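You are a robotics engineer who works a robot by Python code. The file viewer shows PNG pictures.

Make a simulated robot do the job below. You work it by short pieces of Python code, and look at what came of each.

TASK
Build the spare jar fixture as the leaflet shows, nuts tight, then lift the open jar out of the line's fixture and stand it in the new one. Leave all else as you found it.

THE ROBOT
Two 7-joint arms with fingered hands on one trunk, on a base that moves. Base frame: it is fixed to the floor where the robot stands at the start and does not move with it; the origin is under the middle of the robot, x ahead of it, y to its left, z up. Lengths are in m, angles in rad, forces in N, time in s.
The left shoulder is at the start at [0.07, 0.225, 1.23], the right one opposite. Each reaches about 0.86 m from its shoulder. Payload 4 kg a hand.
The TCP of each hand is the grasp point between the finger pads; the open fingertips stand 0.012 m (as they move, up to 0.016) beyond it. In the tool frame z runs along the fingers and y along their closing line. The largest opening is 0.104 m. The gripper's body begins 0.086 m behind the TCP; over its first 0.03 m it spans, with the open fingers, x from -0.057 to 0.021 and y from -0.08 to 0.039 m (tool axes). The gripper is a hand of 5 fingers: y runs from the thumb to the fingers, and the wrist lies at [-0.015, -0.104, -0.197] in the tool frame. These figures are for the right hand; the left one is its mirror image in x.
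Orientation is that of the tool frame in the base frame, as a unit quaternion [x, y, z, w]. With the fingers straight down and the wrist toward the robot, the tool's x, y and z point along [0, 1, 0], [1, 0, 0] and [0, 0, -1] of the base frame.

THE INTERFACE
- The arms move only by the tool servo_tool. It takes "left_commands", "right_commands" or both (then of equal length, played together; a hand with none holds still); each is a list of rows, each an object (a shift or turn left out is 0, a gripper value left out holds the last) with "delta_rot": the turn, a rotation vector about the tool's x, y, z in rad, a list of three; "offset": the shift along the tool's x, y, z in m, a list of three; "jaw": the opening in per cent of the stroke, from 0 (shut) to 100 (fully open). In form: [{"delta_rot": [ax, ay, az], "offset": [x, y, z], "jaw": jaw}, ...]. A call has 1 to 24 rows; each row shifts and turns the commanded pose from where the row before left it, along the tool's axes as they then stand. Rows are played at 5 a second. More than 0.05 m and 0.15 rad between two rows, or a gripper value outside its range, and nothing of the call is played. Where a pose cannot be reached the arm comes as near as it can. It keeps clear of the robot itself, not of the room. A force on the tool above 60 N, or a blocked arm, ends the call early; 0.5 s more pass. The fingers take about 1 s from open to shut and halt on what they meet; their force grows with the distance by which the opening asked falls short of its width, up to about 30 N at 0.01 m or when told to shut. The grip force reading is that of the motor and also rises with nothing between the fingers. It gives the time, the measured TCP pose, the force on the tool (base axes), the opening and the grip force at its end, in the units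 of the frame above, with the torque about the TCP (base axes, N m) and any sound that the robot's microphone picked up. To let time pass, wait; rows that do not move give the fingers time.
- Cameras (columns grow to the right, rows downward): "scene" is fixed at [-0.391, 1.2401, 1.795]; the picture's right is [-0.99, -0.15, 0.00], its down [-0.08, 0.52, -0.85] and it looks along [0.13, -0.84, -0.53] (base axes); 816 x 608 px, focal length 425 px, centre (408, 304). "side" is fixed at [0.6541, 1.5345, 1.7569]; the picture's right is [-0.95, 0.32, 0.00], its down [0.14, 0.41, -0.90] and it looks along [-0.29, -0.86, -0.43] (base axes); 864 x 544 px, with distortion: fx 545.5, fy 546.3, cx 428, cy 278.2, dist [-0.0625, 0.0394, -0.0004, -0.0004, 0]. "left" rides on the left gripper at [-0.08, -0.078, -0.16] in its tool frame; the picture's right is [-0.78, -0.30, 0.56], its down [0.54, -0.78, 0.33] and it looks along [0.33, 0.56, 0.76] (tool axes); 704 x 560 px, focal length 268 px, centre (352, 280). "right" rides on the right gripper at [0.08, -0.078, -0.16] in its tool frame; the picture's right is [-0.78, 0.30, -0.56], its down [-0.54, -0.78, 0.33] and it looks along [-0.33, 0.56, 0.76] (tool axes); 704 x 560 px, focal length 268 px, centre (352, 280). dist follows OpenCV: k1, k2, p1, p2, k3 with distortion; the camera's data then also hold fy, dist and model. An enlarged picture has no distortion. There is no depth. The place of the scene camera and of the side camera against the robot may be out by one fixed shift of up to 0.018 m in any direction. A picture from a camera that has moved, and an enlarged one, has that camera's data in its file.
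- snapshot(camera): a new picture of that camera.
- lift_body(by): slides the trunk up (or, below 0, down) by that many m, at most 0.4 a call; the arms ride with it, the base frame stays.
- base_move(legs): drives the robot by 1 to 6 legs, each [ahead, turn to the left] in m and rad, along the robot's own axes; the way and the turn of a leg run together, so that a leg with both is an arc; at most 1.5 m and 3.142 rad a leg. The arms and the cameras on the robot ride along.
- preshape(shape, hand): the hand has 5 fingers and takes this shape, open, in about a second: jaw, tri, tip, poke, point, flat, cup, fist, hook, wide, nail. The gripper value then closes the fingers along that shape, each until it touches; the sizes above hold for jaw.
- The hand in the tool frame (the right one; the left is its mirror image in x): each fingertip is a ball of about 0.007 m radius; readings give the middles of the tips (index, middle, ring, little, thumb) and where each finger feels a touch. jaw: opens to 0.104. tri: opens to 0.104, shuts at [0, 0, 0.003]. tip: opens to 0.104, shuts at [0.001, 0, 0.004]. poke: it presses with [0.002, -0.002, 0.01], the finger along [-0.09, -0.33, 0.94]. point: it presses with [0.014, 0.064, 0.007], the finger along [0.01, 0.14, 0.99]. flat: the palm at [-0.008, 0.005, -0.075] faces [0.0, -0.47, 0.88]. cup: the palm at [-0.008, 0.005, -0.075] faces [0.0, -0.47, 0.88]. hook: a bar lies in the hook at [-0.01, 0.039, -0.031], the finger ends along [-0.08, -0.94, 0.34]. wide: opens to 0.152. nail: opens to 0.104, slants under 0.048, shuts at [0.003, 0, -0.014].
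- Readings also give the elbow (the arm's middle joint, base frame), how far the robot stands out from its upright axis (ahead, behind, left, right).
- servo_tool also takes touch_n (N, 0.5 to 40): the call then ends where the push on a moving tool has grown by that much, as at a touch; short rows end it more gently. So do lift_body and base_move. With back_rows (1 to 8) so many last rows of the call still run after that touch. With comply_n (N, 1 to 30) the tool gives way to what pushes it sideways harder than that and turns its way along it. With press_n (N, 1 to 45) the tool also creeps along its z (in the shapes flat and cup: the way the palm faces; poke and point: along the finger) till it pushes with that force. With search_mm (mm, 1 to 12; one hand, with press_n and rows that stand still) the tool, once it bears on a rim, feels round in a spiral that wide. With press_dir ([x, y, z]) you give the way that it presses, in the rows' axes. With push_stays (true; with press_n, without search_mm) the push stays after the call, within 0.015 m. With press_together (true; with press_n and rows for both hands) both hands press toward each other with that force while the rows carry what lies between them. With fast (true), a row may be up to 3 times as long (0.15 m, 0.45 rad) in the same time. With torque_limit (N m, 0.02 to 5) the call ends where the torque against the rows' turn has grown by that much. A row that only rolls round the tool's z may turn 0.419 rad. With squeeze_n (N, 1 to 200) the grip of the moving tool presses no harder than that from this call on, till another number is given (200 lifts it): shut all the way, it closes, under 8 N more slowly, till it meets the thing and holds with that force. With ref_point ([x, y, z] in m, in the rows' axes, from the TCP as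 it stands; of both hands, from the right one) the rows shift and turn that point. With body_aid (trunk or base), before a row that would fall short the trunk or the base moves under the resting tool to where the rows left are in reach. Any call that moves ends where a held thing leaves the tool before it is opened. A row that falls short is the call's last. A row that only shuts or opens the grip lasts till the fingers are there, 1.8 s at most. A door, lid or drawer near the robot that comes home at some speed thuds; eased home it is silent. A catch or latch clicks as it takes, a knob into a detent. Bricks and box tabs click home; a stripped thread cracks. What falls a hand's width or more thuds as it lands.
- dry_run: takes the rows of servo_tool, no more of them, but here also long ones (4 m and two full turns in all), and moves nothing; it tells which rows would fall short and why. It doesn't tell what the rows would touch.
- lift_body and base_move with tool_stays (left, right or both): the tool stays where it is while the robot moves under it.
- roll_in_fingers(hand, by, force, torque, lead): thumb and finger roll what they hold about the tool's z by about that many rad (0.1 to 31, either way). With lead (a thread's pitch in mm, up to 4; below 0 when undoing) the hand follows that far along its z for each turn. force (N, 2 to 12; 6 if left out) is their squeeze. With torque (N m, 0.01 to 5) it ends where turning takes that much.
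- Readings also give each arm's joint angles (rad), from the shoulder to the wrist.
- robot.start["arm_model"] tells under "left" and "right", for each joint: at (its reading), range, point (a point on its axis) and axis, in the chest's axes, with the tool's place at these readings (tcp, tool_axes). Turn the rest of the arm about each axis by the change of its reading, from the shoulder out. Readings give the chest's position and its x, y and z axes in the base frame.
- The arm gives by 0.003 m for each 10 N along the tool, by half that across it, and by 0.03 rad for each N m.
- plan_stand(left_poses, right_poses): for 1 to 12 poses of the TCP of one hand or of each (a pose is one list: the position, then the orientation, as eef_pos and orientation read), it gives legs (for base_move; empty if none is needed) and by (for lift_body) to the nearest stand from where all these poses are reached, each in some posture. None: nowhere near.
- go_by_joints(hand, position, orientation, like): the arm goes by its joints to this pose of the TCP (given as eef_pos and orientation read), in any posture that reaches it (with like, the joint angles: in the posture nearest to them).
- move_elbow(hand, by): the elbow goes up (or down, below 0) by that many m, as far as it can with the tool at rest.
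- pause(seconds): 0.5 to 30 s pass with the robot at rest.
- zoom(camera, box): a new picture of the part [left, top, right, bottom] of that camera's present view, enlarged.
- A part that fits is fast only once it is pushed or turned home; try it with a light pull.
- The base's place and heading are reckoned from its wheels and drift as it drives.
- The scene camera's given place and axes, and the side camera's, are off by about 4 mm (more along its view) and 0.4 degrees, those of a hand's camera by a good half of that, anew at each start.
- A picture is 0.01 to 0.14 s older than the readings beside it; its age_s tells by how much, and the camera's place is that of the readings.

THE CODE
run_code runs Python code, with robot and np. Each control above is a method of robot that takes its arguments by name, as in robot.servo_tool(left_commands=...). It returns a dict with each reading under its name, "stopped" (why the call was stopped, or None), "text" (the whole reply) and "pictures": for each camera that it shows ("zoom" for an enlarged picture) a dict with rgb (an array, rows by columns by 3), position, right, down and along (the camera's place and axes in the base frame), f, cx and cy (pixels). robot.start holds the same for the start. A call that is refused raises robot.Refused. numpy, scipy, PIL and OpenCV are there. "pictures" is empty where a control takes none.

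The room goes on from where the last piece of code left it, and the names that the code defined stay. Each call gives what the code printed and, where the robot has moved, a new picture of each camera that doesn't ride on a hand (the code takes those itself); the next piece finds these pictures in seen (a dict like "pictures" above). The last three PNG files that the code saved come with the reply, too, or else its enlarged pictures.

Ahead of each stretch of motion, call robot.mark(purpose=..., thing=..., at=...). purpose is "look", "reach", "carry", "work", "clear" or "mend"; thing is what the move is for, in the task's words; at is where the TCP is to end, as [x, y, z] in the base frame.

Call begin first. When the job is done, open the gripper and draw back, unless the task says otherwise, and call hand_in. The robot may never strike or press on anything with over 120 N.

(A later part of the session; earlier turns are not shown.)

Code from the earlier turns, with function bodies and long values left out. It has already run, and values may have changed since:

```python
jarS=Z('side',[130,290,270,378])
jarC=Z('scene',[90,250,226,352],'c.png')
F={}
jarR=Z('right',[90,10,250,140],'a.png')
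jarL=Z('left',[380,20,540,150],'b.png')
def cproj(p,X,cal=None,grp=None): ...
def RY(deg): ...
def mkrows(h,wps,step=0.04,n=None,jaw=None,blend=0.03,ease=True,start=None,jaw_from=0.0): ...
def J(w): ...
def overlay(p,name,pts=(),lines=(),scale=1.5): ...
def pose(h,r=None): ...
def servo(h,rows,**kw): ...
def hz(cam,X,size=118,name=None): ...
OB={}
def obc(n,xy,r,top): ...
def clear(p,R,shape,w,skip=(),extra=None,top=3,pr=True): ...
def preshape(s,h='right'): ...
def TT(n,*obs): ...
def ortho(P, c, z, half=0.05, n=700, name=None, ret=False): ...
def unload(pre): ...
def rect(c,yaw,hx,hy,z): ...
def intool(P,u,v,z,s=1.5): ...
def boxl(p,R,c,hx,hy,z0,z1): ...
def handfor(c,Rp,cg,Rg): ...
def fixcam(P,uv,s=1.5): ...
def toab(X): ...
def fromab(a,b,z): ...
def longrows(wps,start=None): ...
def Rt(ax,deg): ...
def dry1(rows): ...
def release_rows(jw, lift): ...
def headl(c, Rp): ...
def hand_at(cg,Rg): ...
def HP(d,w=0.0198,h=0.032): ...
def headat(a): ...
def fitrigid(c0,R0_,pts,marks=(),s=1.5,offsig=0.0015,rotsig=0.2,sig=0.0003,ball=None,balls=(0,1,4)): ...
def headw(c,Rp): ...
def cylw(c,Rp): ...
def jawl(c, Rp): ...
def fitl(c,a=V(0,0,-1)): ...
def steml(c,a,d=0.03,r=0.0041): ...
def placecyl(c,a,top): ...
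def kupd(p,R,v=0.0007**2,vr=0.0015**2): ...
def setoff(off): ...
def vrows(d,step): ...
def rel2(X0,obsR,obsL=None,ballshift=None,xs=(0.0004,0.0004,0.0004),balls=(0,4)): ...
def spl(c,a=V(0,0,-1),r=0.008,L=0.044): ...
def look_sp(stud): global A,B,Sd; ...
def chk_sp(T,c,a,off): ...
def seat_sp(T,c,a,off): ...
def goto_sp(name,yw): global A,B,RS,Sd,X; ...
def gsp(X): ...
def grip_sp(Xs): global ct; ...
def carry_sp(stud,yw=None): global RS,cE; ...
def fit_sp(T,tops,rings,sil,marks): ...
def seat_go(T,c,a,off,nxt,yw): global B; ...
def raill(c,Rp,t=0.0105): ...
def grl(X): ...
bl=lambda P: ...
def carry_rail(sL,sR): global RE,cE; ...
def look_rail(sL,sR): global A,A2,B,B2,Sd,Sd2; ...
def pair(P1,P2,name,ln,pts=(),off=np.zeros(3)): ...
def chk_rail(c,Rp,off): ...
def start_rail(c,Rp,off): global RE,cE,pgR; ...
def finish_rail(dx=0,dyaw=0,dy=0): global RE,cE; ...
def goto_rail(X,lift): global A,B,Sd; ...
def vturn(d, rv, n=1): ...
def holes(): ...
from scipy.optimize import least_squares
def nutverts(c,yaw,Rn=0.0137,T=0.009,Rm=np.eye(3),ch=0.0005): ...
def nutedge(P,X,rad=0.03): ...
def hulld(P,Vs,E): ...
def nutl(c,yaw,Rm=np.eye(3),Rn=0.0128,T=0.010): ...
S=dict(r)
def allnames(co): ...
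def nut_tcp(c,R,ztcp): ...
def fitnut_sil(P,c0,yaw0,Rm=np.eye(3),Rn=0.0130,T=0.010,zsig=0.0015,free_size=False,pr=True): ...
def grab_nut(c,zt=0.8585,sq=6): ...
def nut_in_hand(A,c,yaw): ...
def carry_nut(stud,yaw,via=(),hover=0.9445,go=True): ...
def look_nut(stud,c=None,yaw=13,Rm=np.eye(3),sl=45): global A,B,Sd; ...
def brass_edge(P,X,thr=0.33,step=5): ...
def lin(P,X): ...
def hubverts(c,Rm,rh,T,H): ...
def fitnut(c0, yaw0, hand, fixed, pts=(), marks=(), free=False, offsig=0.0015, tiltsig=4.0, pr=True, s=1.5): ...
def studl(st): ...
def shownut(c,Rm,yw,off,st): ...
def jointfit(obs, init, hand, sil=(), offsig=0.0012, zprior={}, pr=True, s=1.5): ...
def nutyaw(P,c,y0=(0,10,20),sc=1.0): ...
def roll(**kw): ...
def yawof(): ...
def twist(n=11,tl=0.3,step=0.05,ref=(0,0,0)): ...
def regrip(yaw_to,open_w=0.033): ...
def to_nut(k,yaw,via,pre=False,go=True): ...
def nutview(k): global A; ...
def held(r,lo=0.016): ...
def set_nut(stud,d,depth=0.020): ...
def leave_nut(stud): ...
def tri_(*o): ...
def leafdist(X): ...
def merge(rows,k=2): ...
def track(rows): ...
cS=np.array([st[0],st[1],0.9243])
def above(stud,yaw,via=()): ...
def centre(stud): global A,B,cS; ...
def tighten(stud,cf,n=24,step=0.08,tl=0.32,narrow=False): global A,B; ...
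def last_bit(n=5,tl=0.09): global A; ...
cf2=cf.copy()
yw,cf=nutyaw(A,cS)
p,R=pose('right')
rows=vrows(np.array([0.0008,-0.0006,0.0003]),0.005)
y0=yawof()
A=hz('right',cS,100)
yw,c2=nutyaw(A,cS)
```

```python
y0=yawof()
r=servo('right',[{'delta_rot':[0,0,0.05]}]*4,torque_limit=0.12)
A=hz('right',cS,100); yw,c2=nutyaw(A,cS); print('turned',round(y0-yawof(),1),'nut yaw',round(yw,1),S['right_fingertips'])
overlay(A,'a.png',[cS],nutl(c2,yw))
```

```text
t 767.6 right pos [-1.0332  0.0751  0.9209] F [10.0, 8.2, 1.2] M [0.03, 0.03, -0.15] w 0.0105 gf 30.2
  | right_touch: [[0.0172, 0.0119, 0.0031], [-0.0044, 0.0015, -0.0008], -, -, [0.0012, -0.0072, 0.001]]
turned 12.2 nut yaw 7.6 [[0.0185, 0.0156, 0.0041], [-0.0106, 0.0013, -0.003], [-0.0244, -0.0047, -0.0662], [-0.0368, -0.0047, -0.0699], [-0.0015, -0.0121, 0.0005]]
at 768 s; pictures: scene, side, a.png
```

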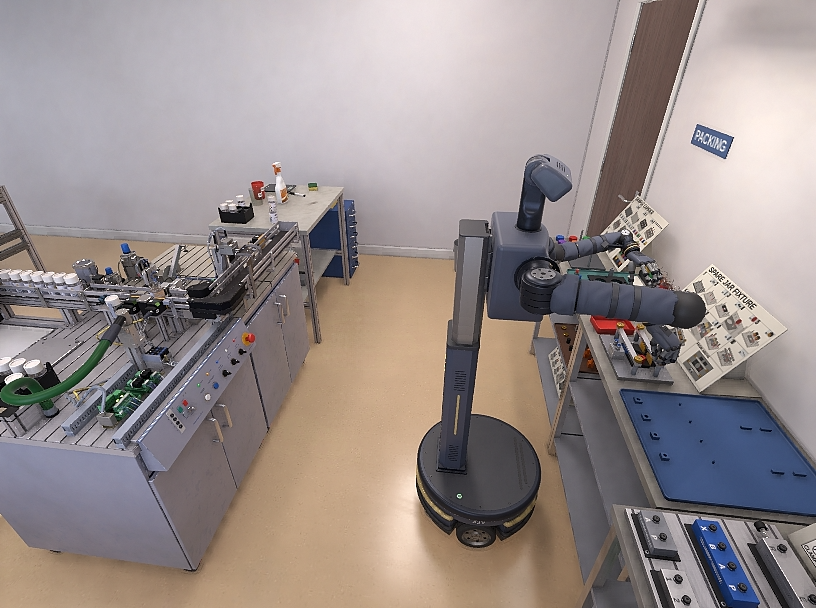

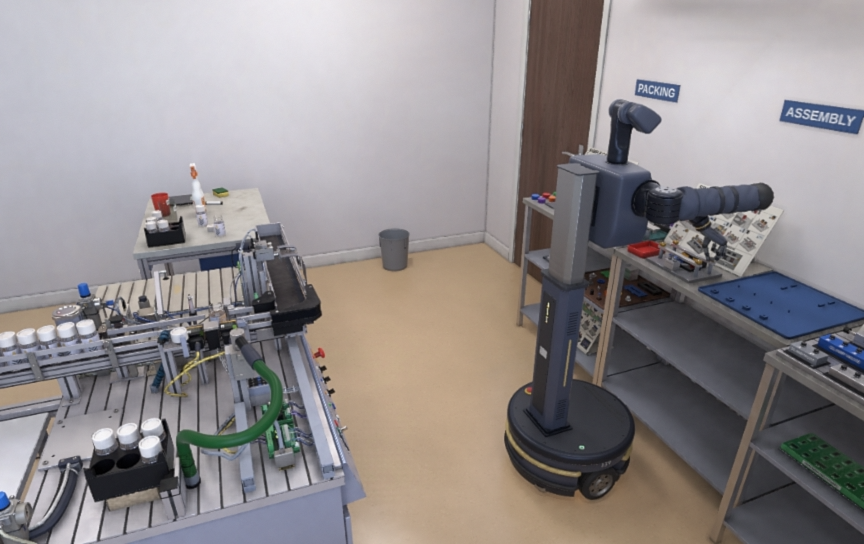

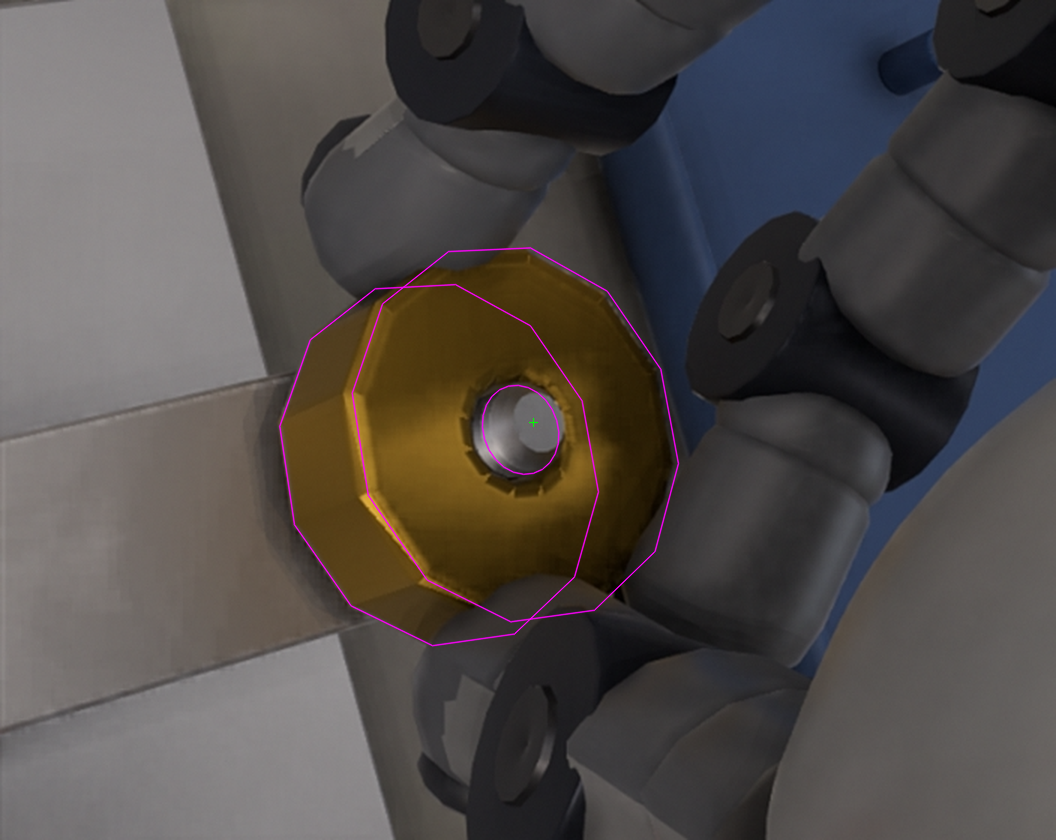

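```python
st=F['studBR']; robot.mark(purpose='clear',thing='thumb nut',at=[float(st[0]),float(st[1]),0.950])
r=servo('right',[{'jaw':J(0.038)}]+vrows(np.array([0,0,0.028]),0.014),squeeze_n=18)
st=F['studFL']; robot.mark(purpose='reach',thing='thumb nut',at=[float(st[0]),float(st[1]),0.923])
rows=above('studFL',18,via=[(-0.985,-0.09,0.955)]); print(len(rows))
d=robot.dry_run(right_commands=merge(rows,2)+[{'offset':[0,0,0.021]}]+[{'delta_rot':[0,0,0.245]}]*4); print(d['text'][:400])
```

```text
t 771.4 right pos [-1.0381  0.0711  0.9503] F [-0.4, 0.5, -0.2] M [0.0, -0.03, -0.03] w 0.038 gf 0.0
12
every row is in reach
right fingertips at the last pose, as now bent (base frame): [[-0.994, -0.116, 0.921], [-0.983, -0.102, 0.921], [-0.947, -0.109, 0.98], [-0.939, -0.102, 0.987], [-0.947, -0.141, 0.922]]
at 771 s; pictures: scene, side
```

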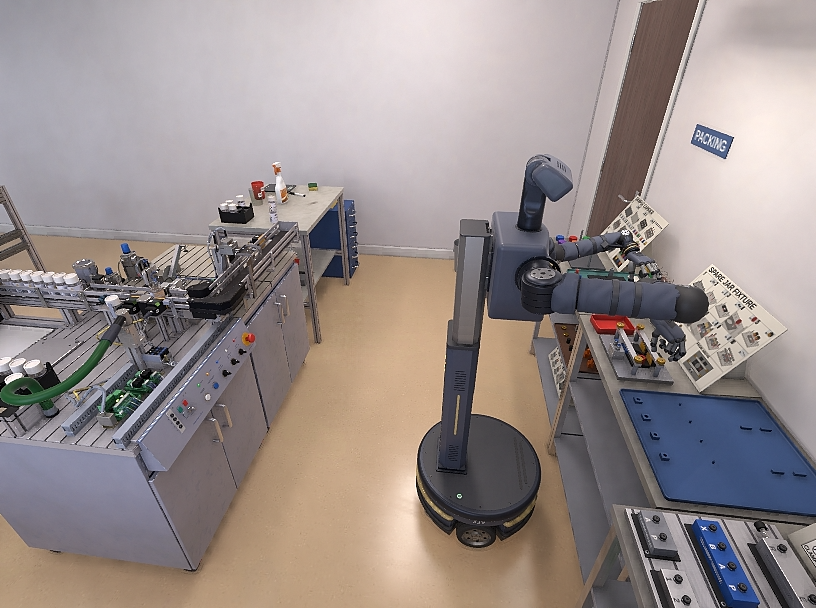

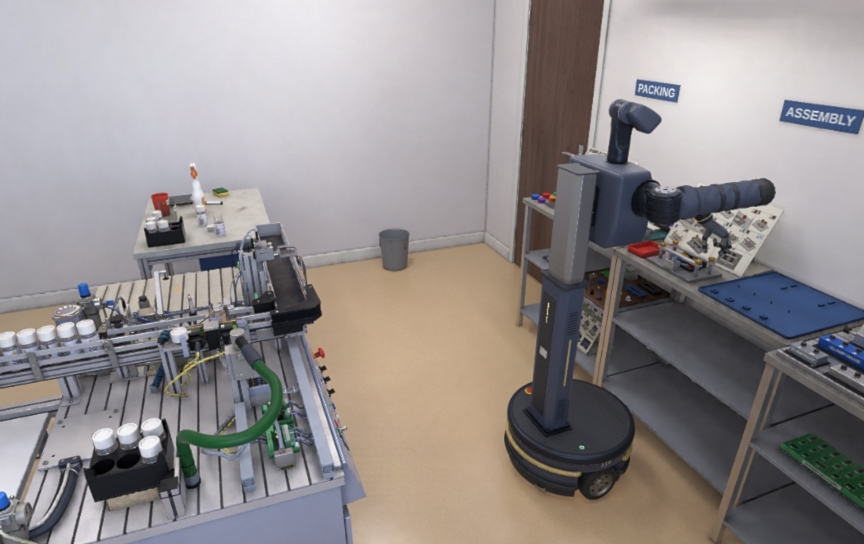

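```python
r=servo('right',rows+[{'offset':[0,0,0]}])
cf,yw=centre('studFL')
```

```text
t 775.1 right pos [-0.9707 -0.1247  0.9439] F [0.3, -0.7, 0.3] M [0.02, -0.02, -0.01] w 0.0378 gf 0.0
nut yaw 6.5 nut [-0.968  -0.1245  0.9243] rel [  2.6   0.2 -19.6] hand yaw 18.0
at 775 s; pictures: scene, side, a.png, b.png
```

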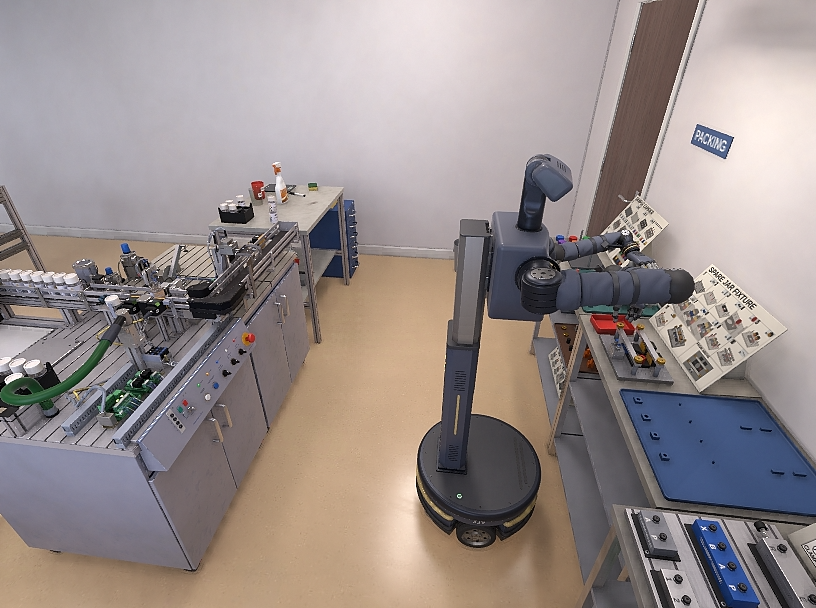

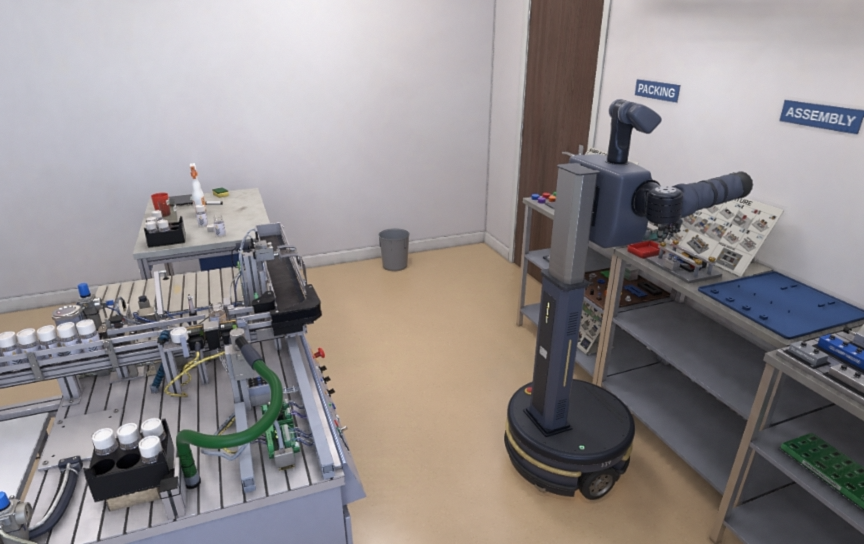

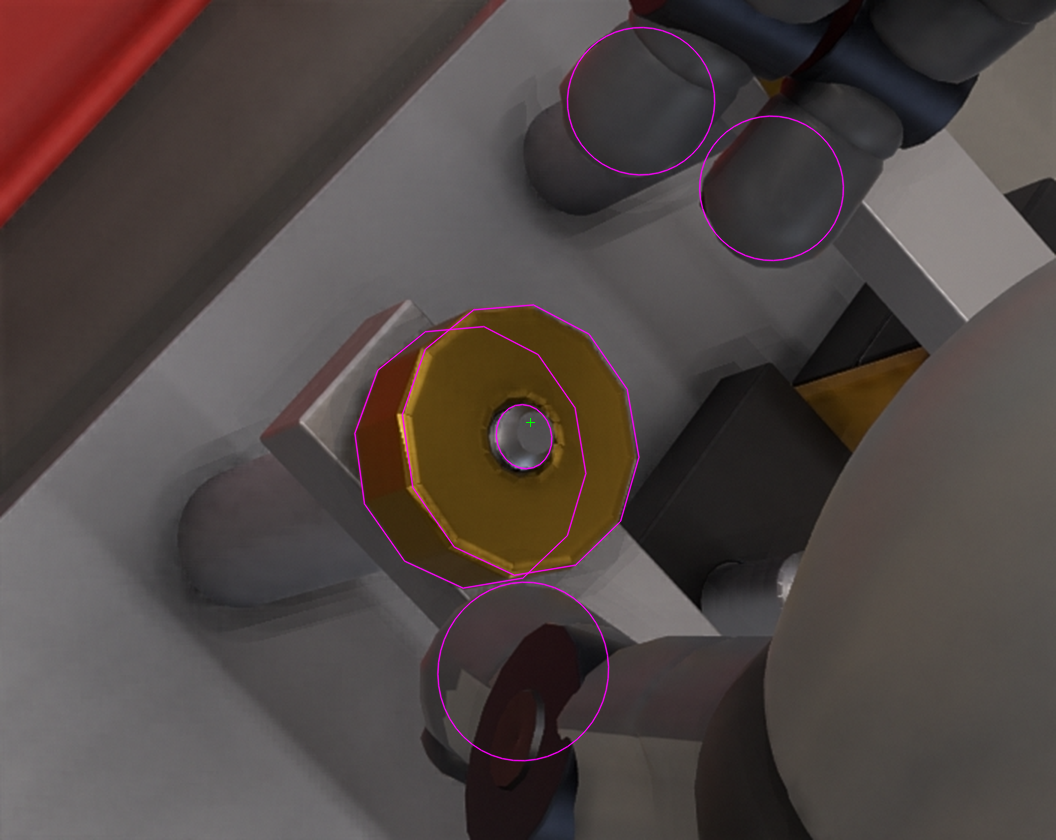

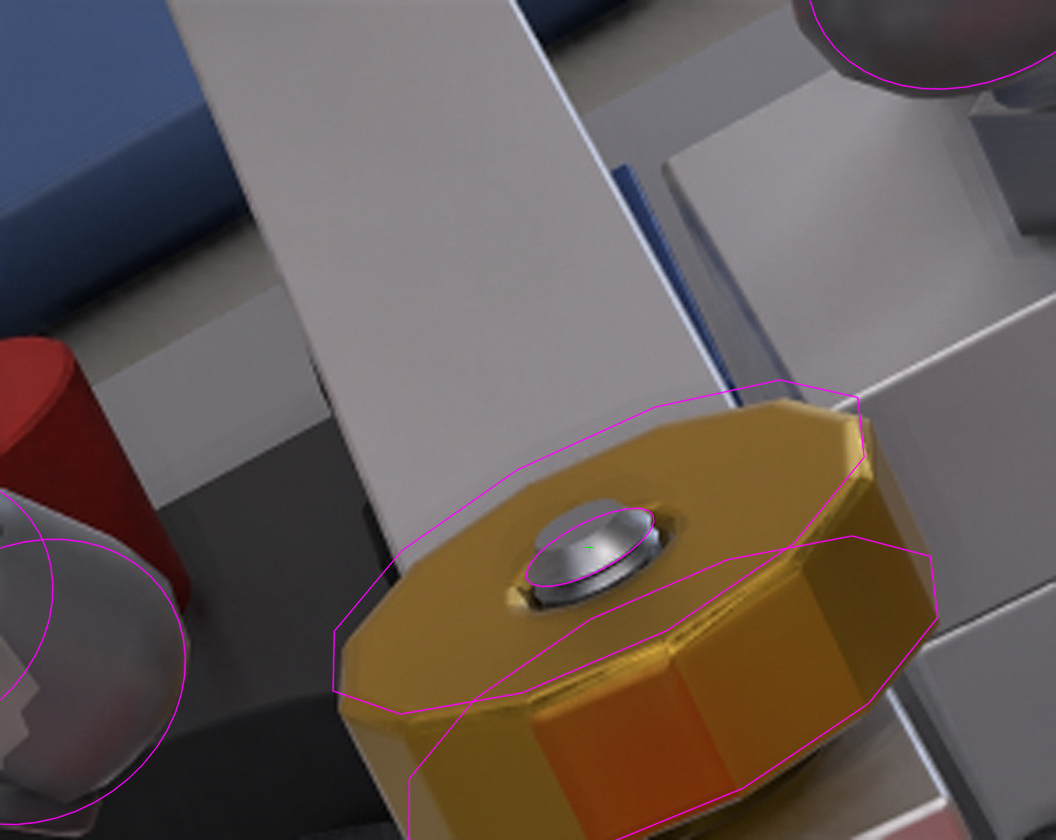

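```python
cf2=cf+[0.0009,0.0003,0]; cf2[2]=0.9233
r=tighten('studFL',cf2,n=13,step=0.072,tl=0.33)
```

```text
t 776.8 right pos [-0.9672 -0.1246  0.9234] F [-1.0, -0.42, 0.35] M [-0.02, 0.09, -0.01] w 0.0205 gf 28.1
  | right_touch: [[0.0067, 0.0132, 0.003], [-0.0061, 0.0144, 0.0045], -, -, [0.0007, -0.0095, 0.0009]]
t 782.7 right pos [-0.9684 -0.1289  0.924 ] F [-4.7, -4.7, 0.3] M [0.06, 0.06, 0.32] w 0.0194 gf 28.1
  | right_touch: [[0.0066, 0.0123, 0.003], [-0.0078, 0.0152, 0.0028], -, -, [0.0018, -0.0089, 0.0009]]
  | stopped in row 13 (right hand): the torque grew by the amount asked; the commanded pose is now the measured one
turned 50.6 [[0.0099, 0.0143, 0.0029], [-0.0077, 0.019, 0.0026], [-0.0253, -0.0039, -0.0661], [-0.037, -0.0051, -0.0705], [0.0017, -0.0138, 0.0012]]

stopped in row 13 (right hand): the torque grew by the amount asked; the commanded pose is now the measured one
nut yaw 9.1
at 783 s; pictures: scene, side, a.png, b.png
```

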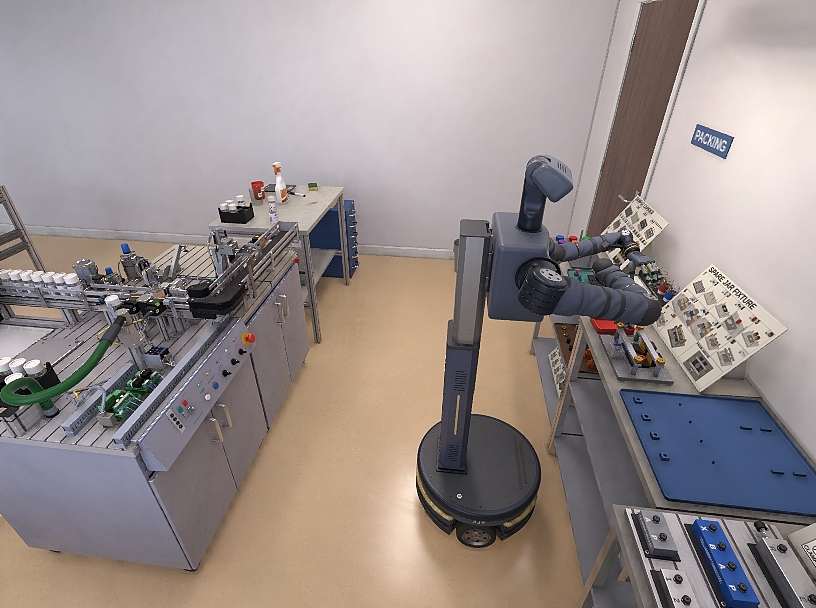

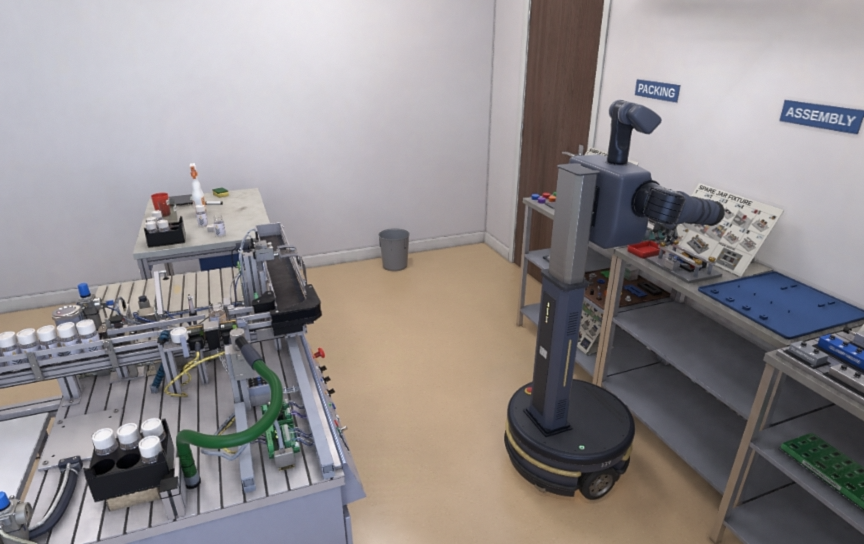

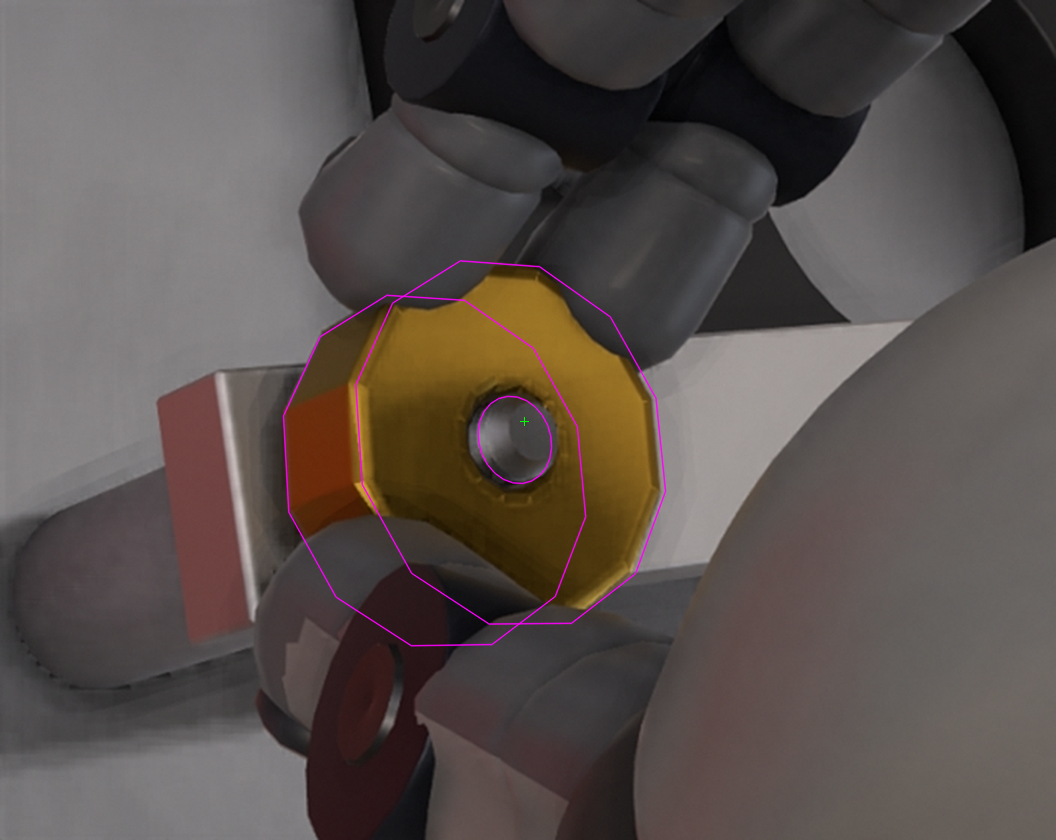

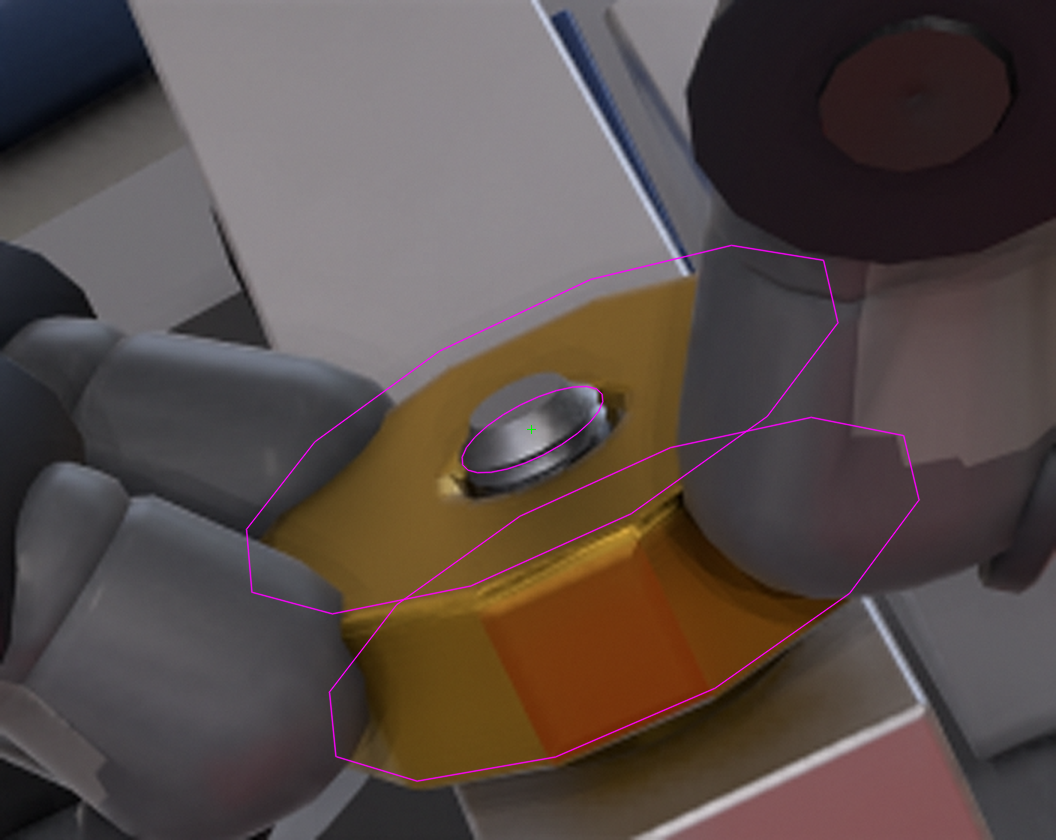

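```python
st=F['studFL']; robot.mark(purpose='clear',thing='thumb nut',at=[float(st[0]),float(st[1]),0.99])
p,R=pose('right')
r=servo('right',[{'jaw':J(0.040)}]+mkrows('right',[(p+[0,0,0.03],R),(np.array([-0.955,-0.06,1.02]),RY(-15))]),squeeze_n=12)
S1=hz('side',np.array([-1.03,-0.03,0.91]),90); overlay(S1,'a.png',[F[k] for k in ('studFL','studFR','studBL','studBR')])
Aq=hz('right',np.array([-1.005,-0.03,0.88]),330); overlay(Aq,'b.png',[F[k] for k in ('studFL','studFR','studBL','studBR')])
Bq=hz('left',np.array([-1.0,-0.04,0.89]),150); overlay(Bq,'c.png',[F[k] for k in ('studFL','studFR','studBL','studBR')])
```

```text
t 786.2 right pos [-0.9554 -0.058   1.02  ] F [-0.5, -0.1, -0.3] M [-0.03, 0.0, 0.01] w 0.0394 gf 0.1
at 786 s; pictures: scene, side, a.png, b.png, c.png
```

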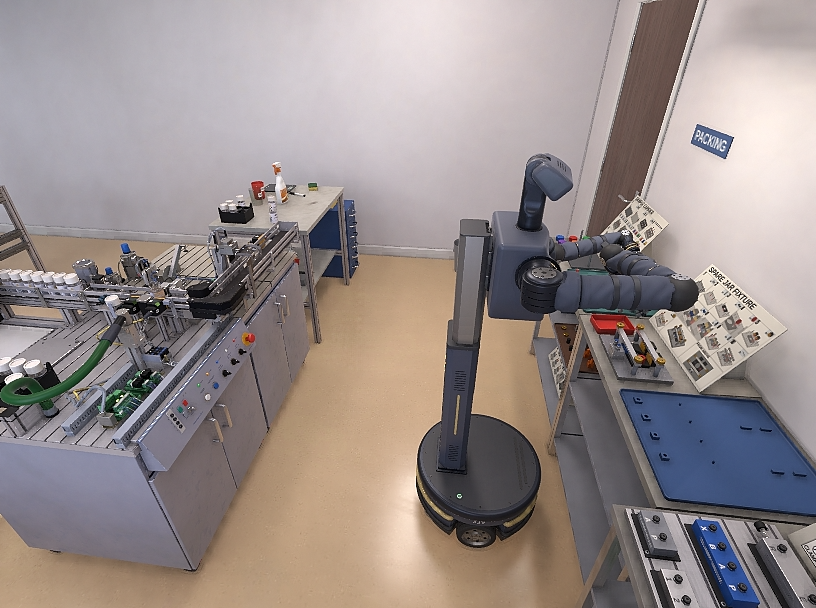

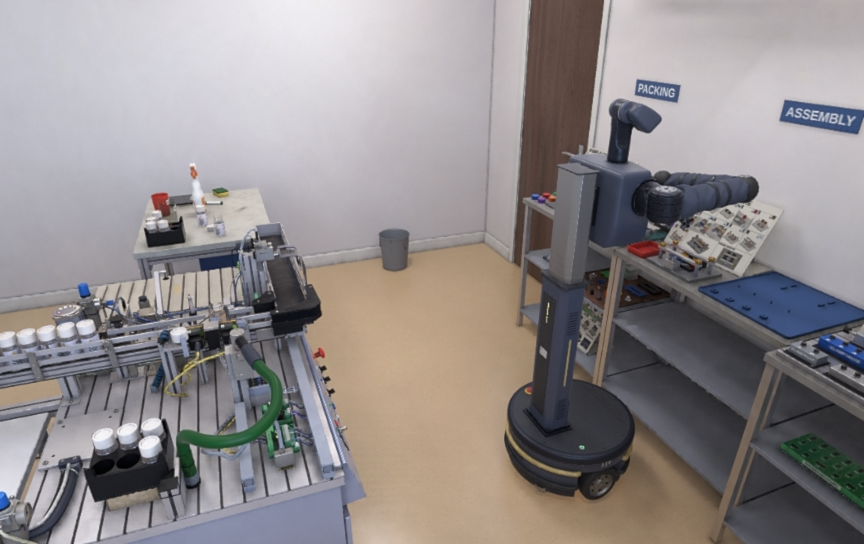

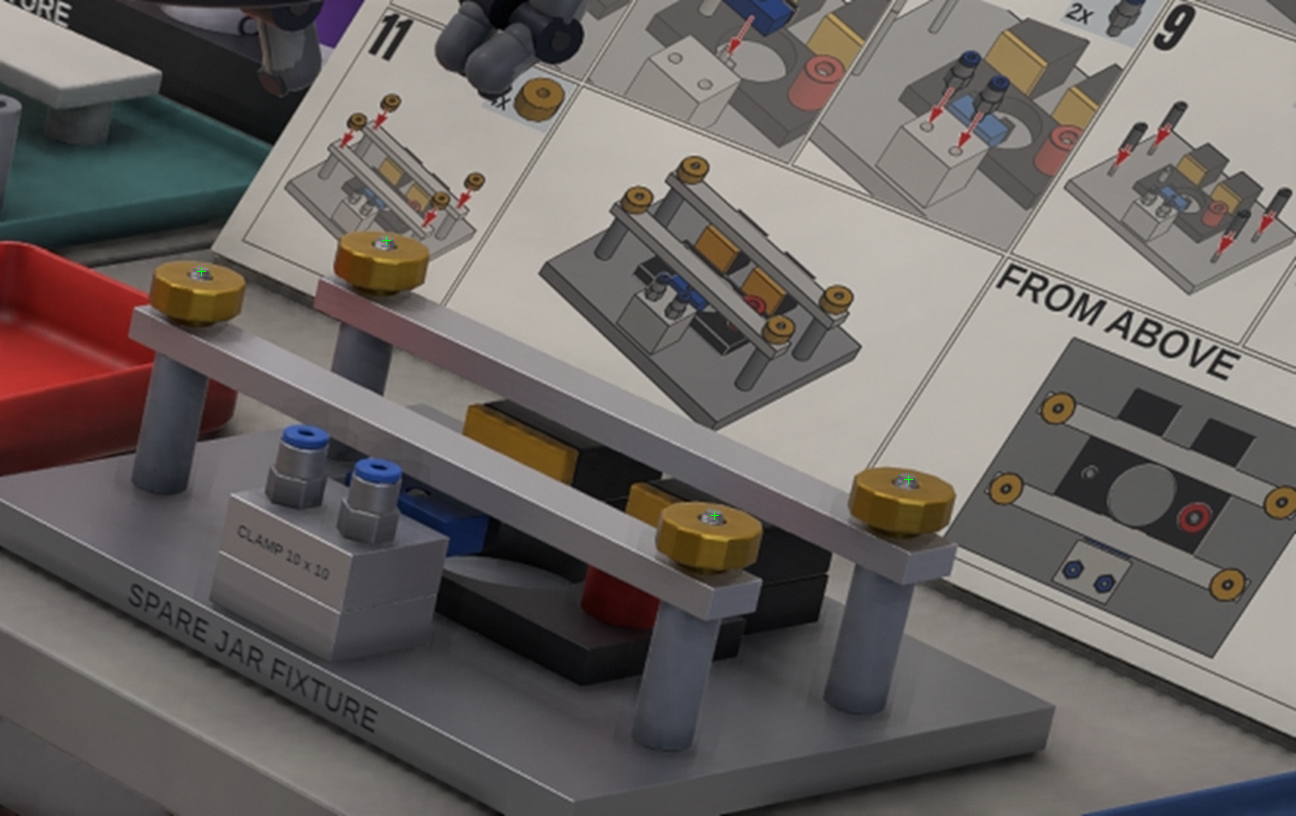

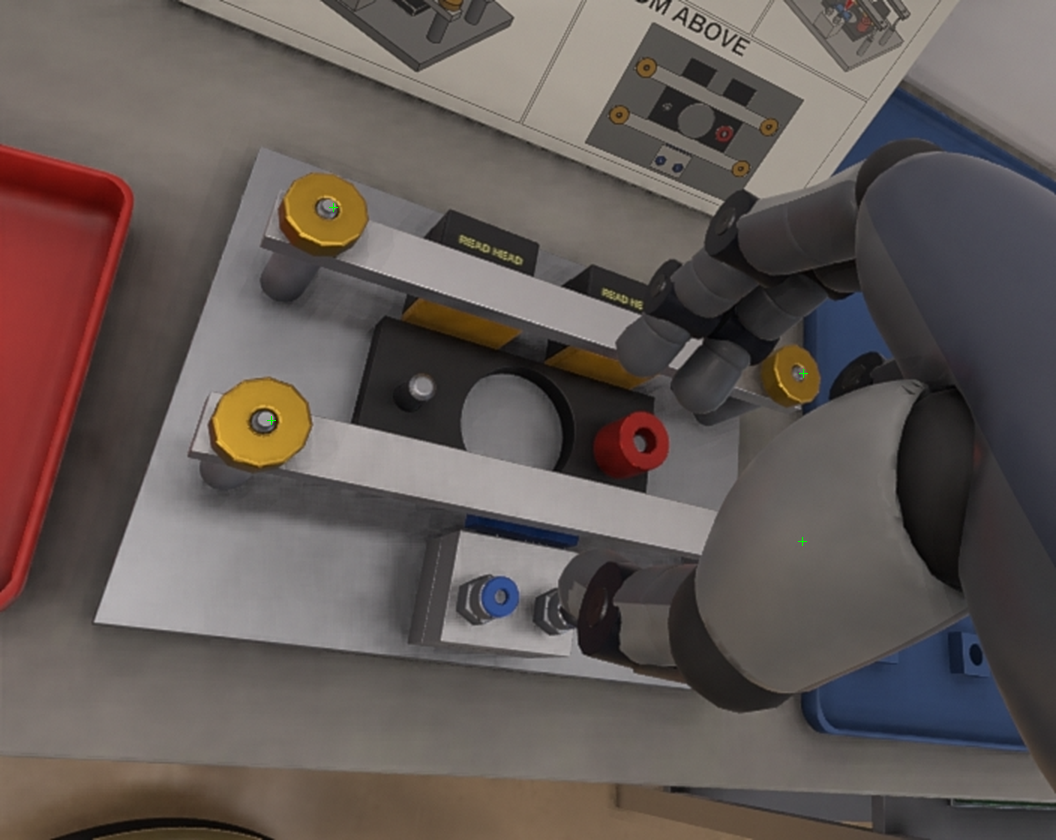

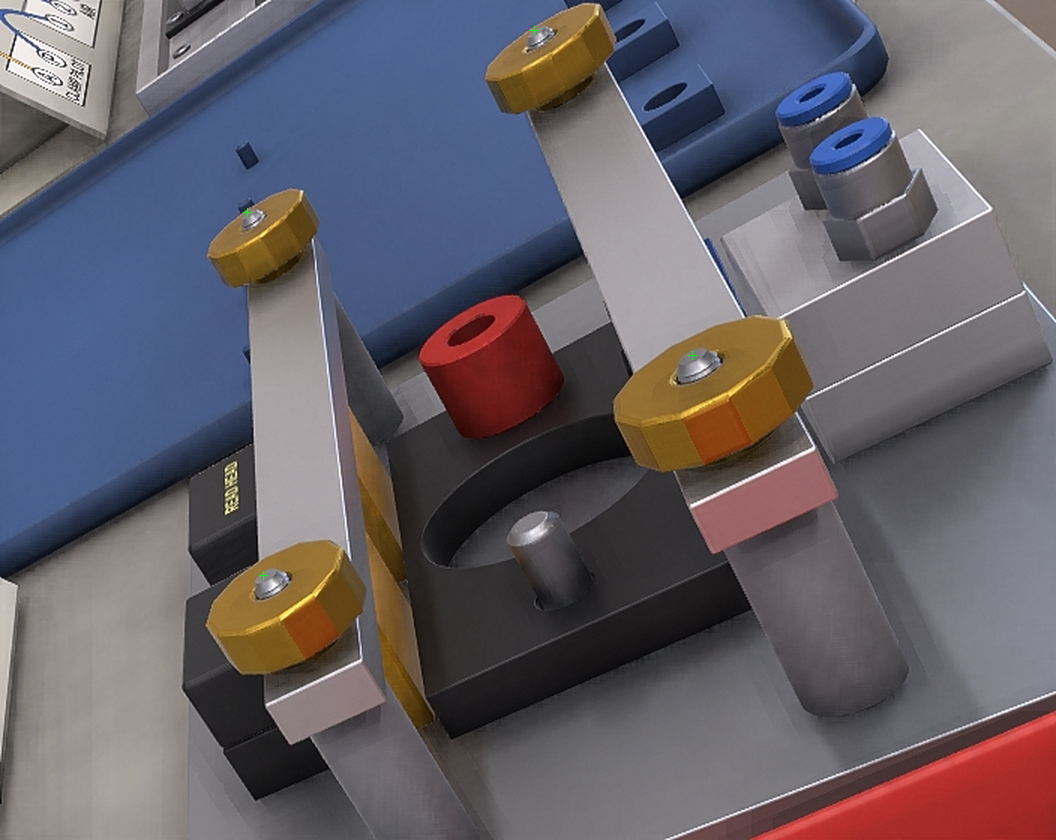

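```python
def circ(c,r,n=49):
    a=np.linspace(0,2*np.pi,n); return np.array(c)+np.c_[np.cos(a),np.sin(a),0*a]*r
print(OB['nest'], OB['red'], OB['jaw'], OB['railB'])
Bq2=hz('left',np.array([-1.0047,-0.0275,0.868]),70)
cH=np.array([-1.005,-0.0275,0.8687])
overlay(Bq2,'a.png',[cH],[circ(cH,0.025),circ(cH-[0,0,0.012],0.025)])
overlay(jarR,'b.png'); overlay(jarL,'c.png')
for P in (jarR,jarL,jarS,jarC): print(np.round(P['position'],3),P['f'],P['rgb'].shape)
```

```text
('b', array([-1.0048, -0.0275]), np.float64(0.004363323129985824), 0.029, 0.062, np.float64(0.8677458595337326), 0.0) ('c', array([-1.005 ,  0.0185]), 0.012, np.float64(0.8897458595337326)) ('b', array([-0.9688, -0.0273]), np.float64(0.004363323129985824), 0.0102, 0.02, np.float64(0.8934458595337326), 0.0) ('b', array([-1.0398, -0.0276]), np.float64(0.004363323129985824), 0.009, 0.112, np.float64(0.9107458595337327), np.float64(0.9007458595337327))
[ 0.457 -0.213  1.26 ] 1152.3 (560, 704, 3)
[0.413 0.119 1.226] 1152.3 (560, 704, 3)
[0.654 1.534 1.757] 3269.2 (544, 864, 3)
[-0.391  1.24   1.795] 2531.3 (608, 816, 3)
at 786 s; pictures: a.png, b.png, c.png
```

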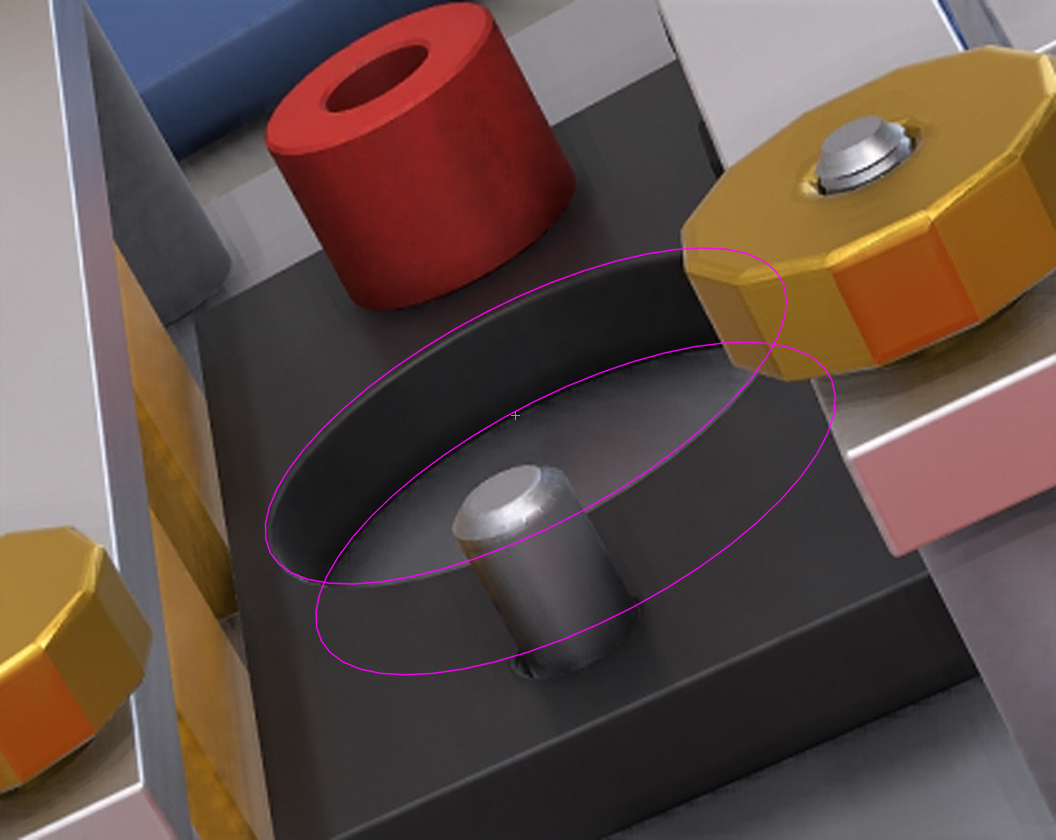

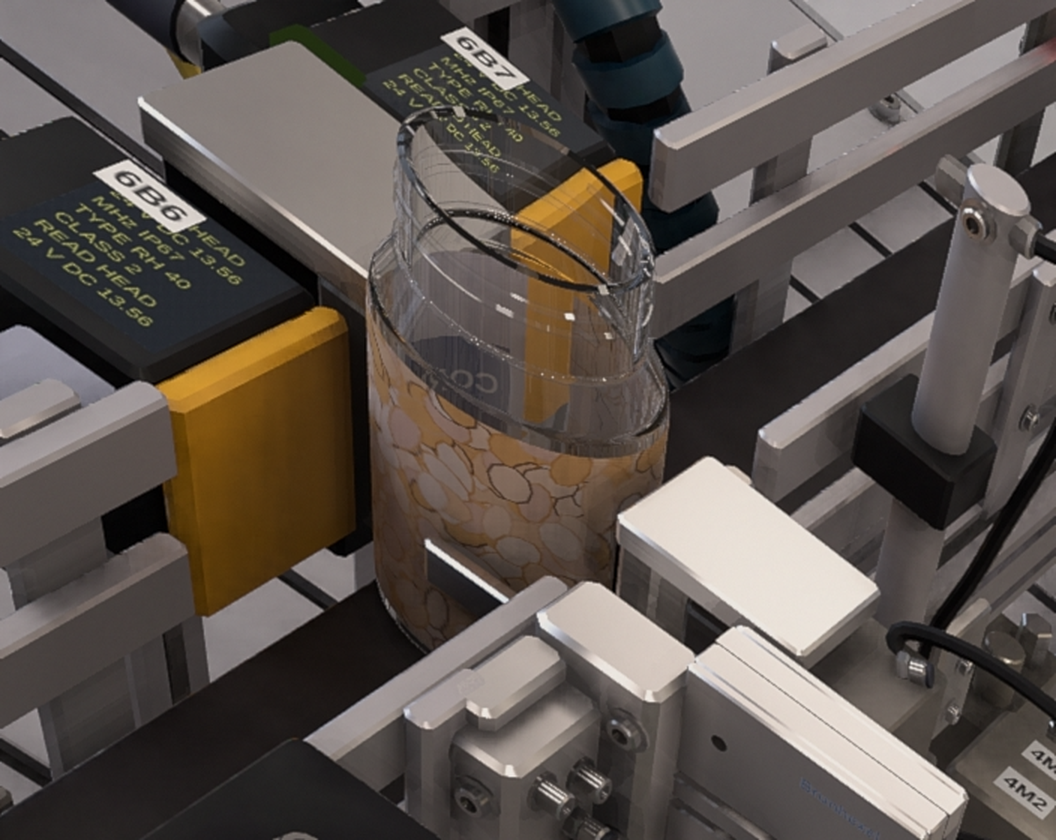

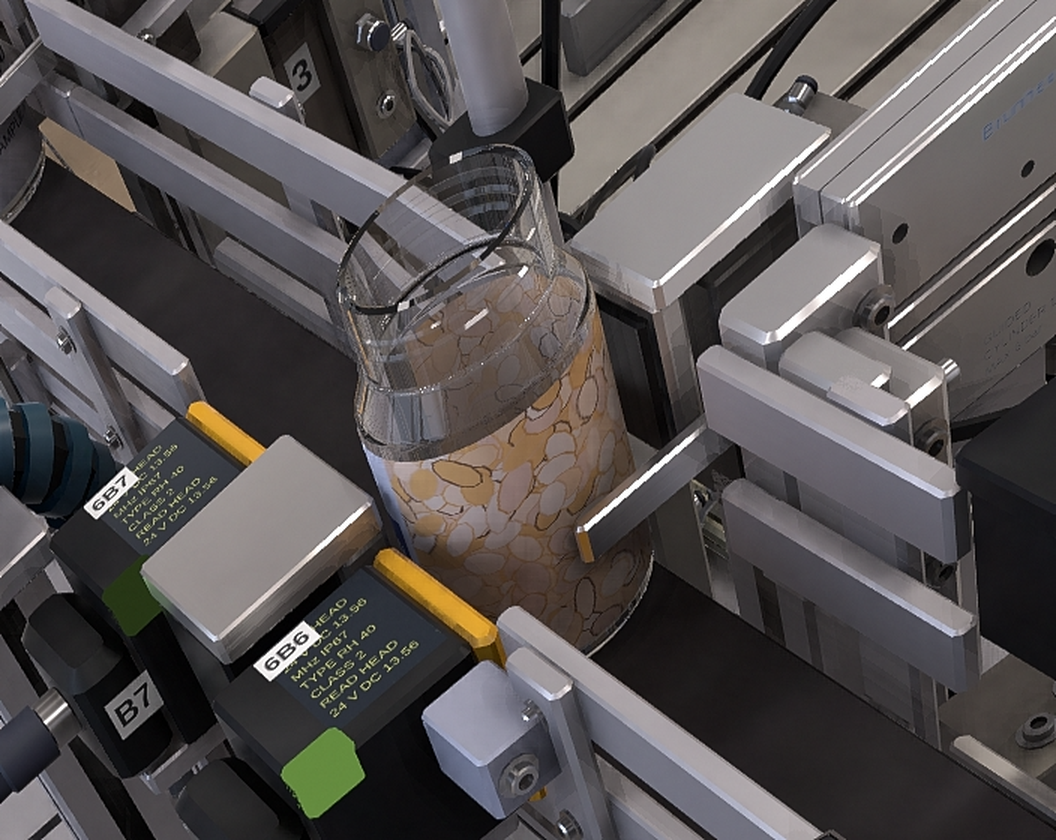

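```python
def fitcirc(obs,c0,r0,fixxy=False):
    a=np.linspace(0,2*np.pi,721)
    def res(q):
        c=np.array(c0)+q[:3]*1e-3; C_=c+np.c_[np.cos(a),np.sin(a),0*a]*(r0+q[3]*1e-3); out=[]
        for P,pts in obs:
            uv=np.array([cproj(P,x)[:2] for x in C_[::4]])*1.5
            for w in pts:
                d=np.linalg.norm(uv-w,axis=1); i=d.argmin(); j=(i+1)%len(uv) if d[(i+1)%len(uv)]<d[i-1] else i-1
                t=uv[j]-uv[i]; t/=np.linalg.norm(t)+1e-9; e=np.array(w)-uv[i]
                out.append((t[0]*e[1]-t[1]*e[0])*(1 if (j-i)%len(uv)==1 else -1))
        if fixxy: out+=list(q[:2]*30)
        return np.array(out)
    o=least_squares(res,np.zeros(4),jac=lambda q:np.array([(res(q+e*0.1)-res(q-e*0.1))/0.2 for e in np.eye(4)]).T,max_nfev=15)
    return np.array(c0)+o.x[:3]*1e-3, r0+o.x[3]*1e-3, np.round(o.fun,1)
rim=fitcirc([(jarR,[(396,145),(440,105),(540,135),(620,195),(655,260),(600,295),(480,255),(420,195)]),(jarL,[(336,290),(400,188),(490,142),(537,175),(510,235),(430,300),(370,318)])],[0.7745,-0.008,1.003],0.0195)
print('rim',rim)
cJ=rim[0]
sh=fitcirc([(jarR,[(366,285),(420,370),(500,422),(590,445),(670,405)]),(jarL,[(356,420),(420,447),(500,425),(590,330),(594,290)])],[cJ[0],cJ[1],0.98],0.0235,fixxy=True); print('shoulder',sh)
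bo=fitcirc([(jarR,[(377,590),(395,625),(420,648)]),(jarL,[(654,565),(640,612),(590,655)])],[cJ[0],cJ[1],0.925],0.0235,fixxy=True); print('bottom',bo)
for nm_,a_,b_ in (('clamp near corner',(622,517),(660,290)),('clamp far',(708,460),(568,245)),('clamp back near',(805,655),(828,130)),('fixed block near',(368,275),(372,502)),('stop tip',(427,541),(582,527)),('rail L end',(160,385),(510,610)),('rail R end',(555,578),(708,350)),('post block',(945,527),(572,160))):
    print(nm_,np.round(tri_((jarR,*a_),(jarL,*b_)),4))
for P,nm_ in ((jarR,'a.png'),(jarL,'b.png')):
    overlay(P,nm_,[cJ],[circ(rim[0],rim[1]),circ(sh[0],sh[1]),circ(bo[0],bo[1])])
```

```text
Traceback (most recent call last):
  File "code239", line 13, in fitcirc
    o=least_squares(res,np.zeros(4),jac=lambda q:np.array([(res(q+e*0.1)-res(q-e*0.1))/0.2 for e in np.eye(4)]).T,max_nfev=15)
  File "code239", line 6, in res
    uv=np.array([cproj(P,x)[:2] for x in C_[::4]])*1.5
                 ~~~~~^^^^^
  File "code16", line 33, in cproj
    o,R=cpose(p,cal,grp);Y=(np.asarray(X,float)-o)@R
        ~~~~~^^^^^^^^^^^
  File "code16", line 27, in cpose
    cal=CAL[p['cam']] if cal is None else cal
            ~^^^^^^^
KeyError: 'cam'
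at 786 s; pictures: none, as the robot has not moved
```

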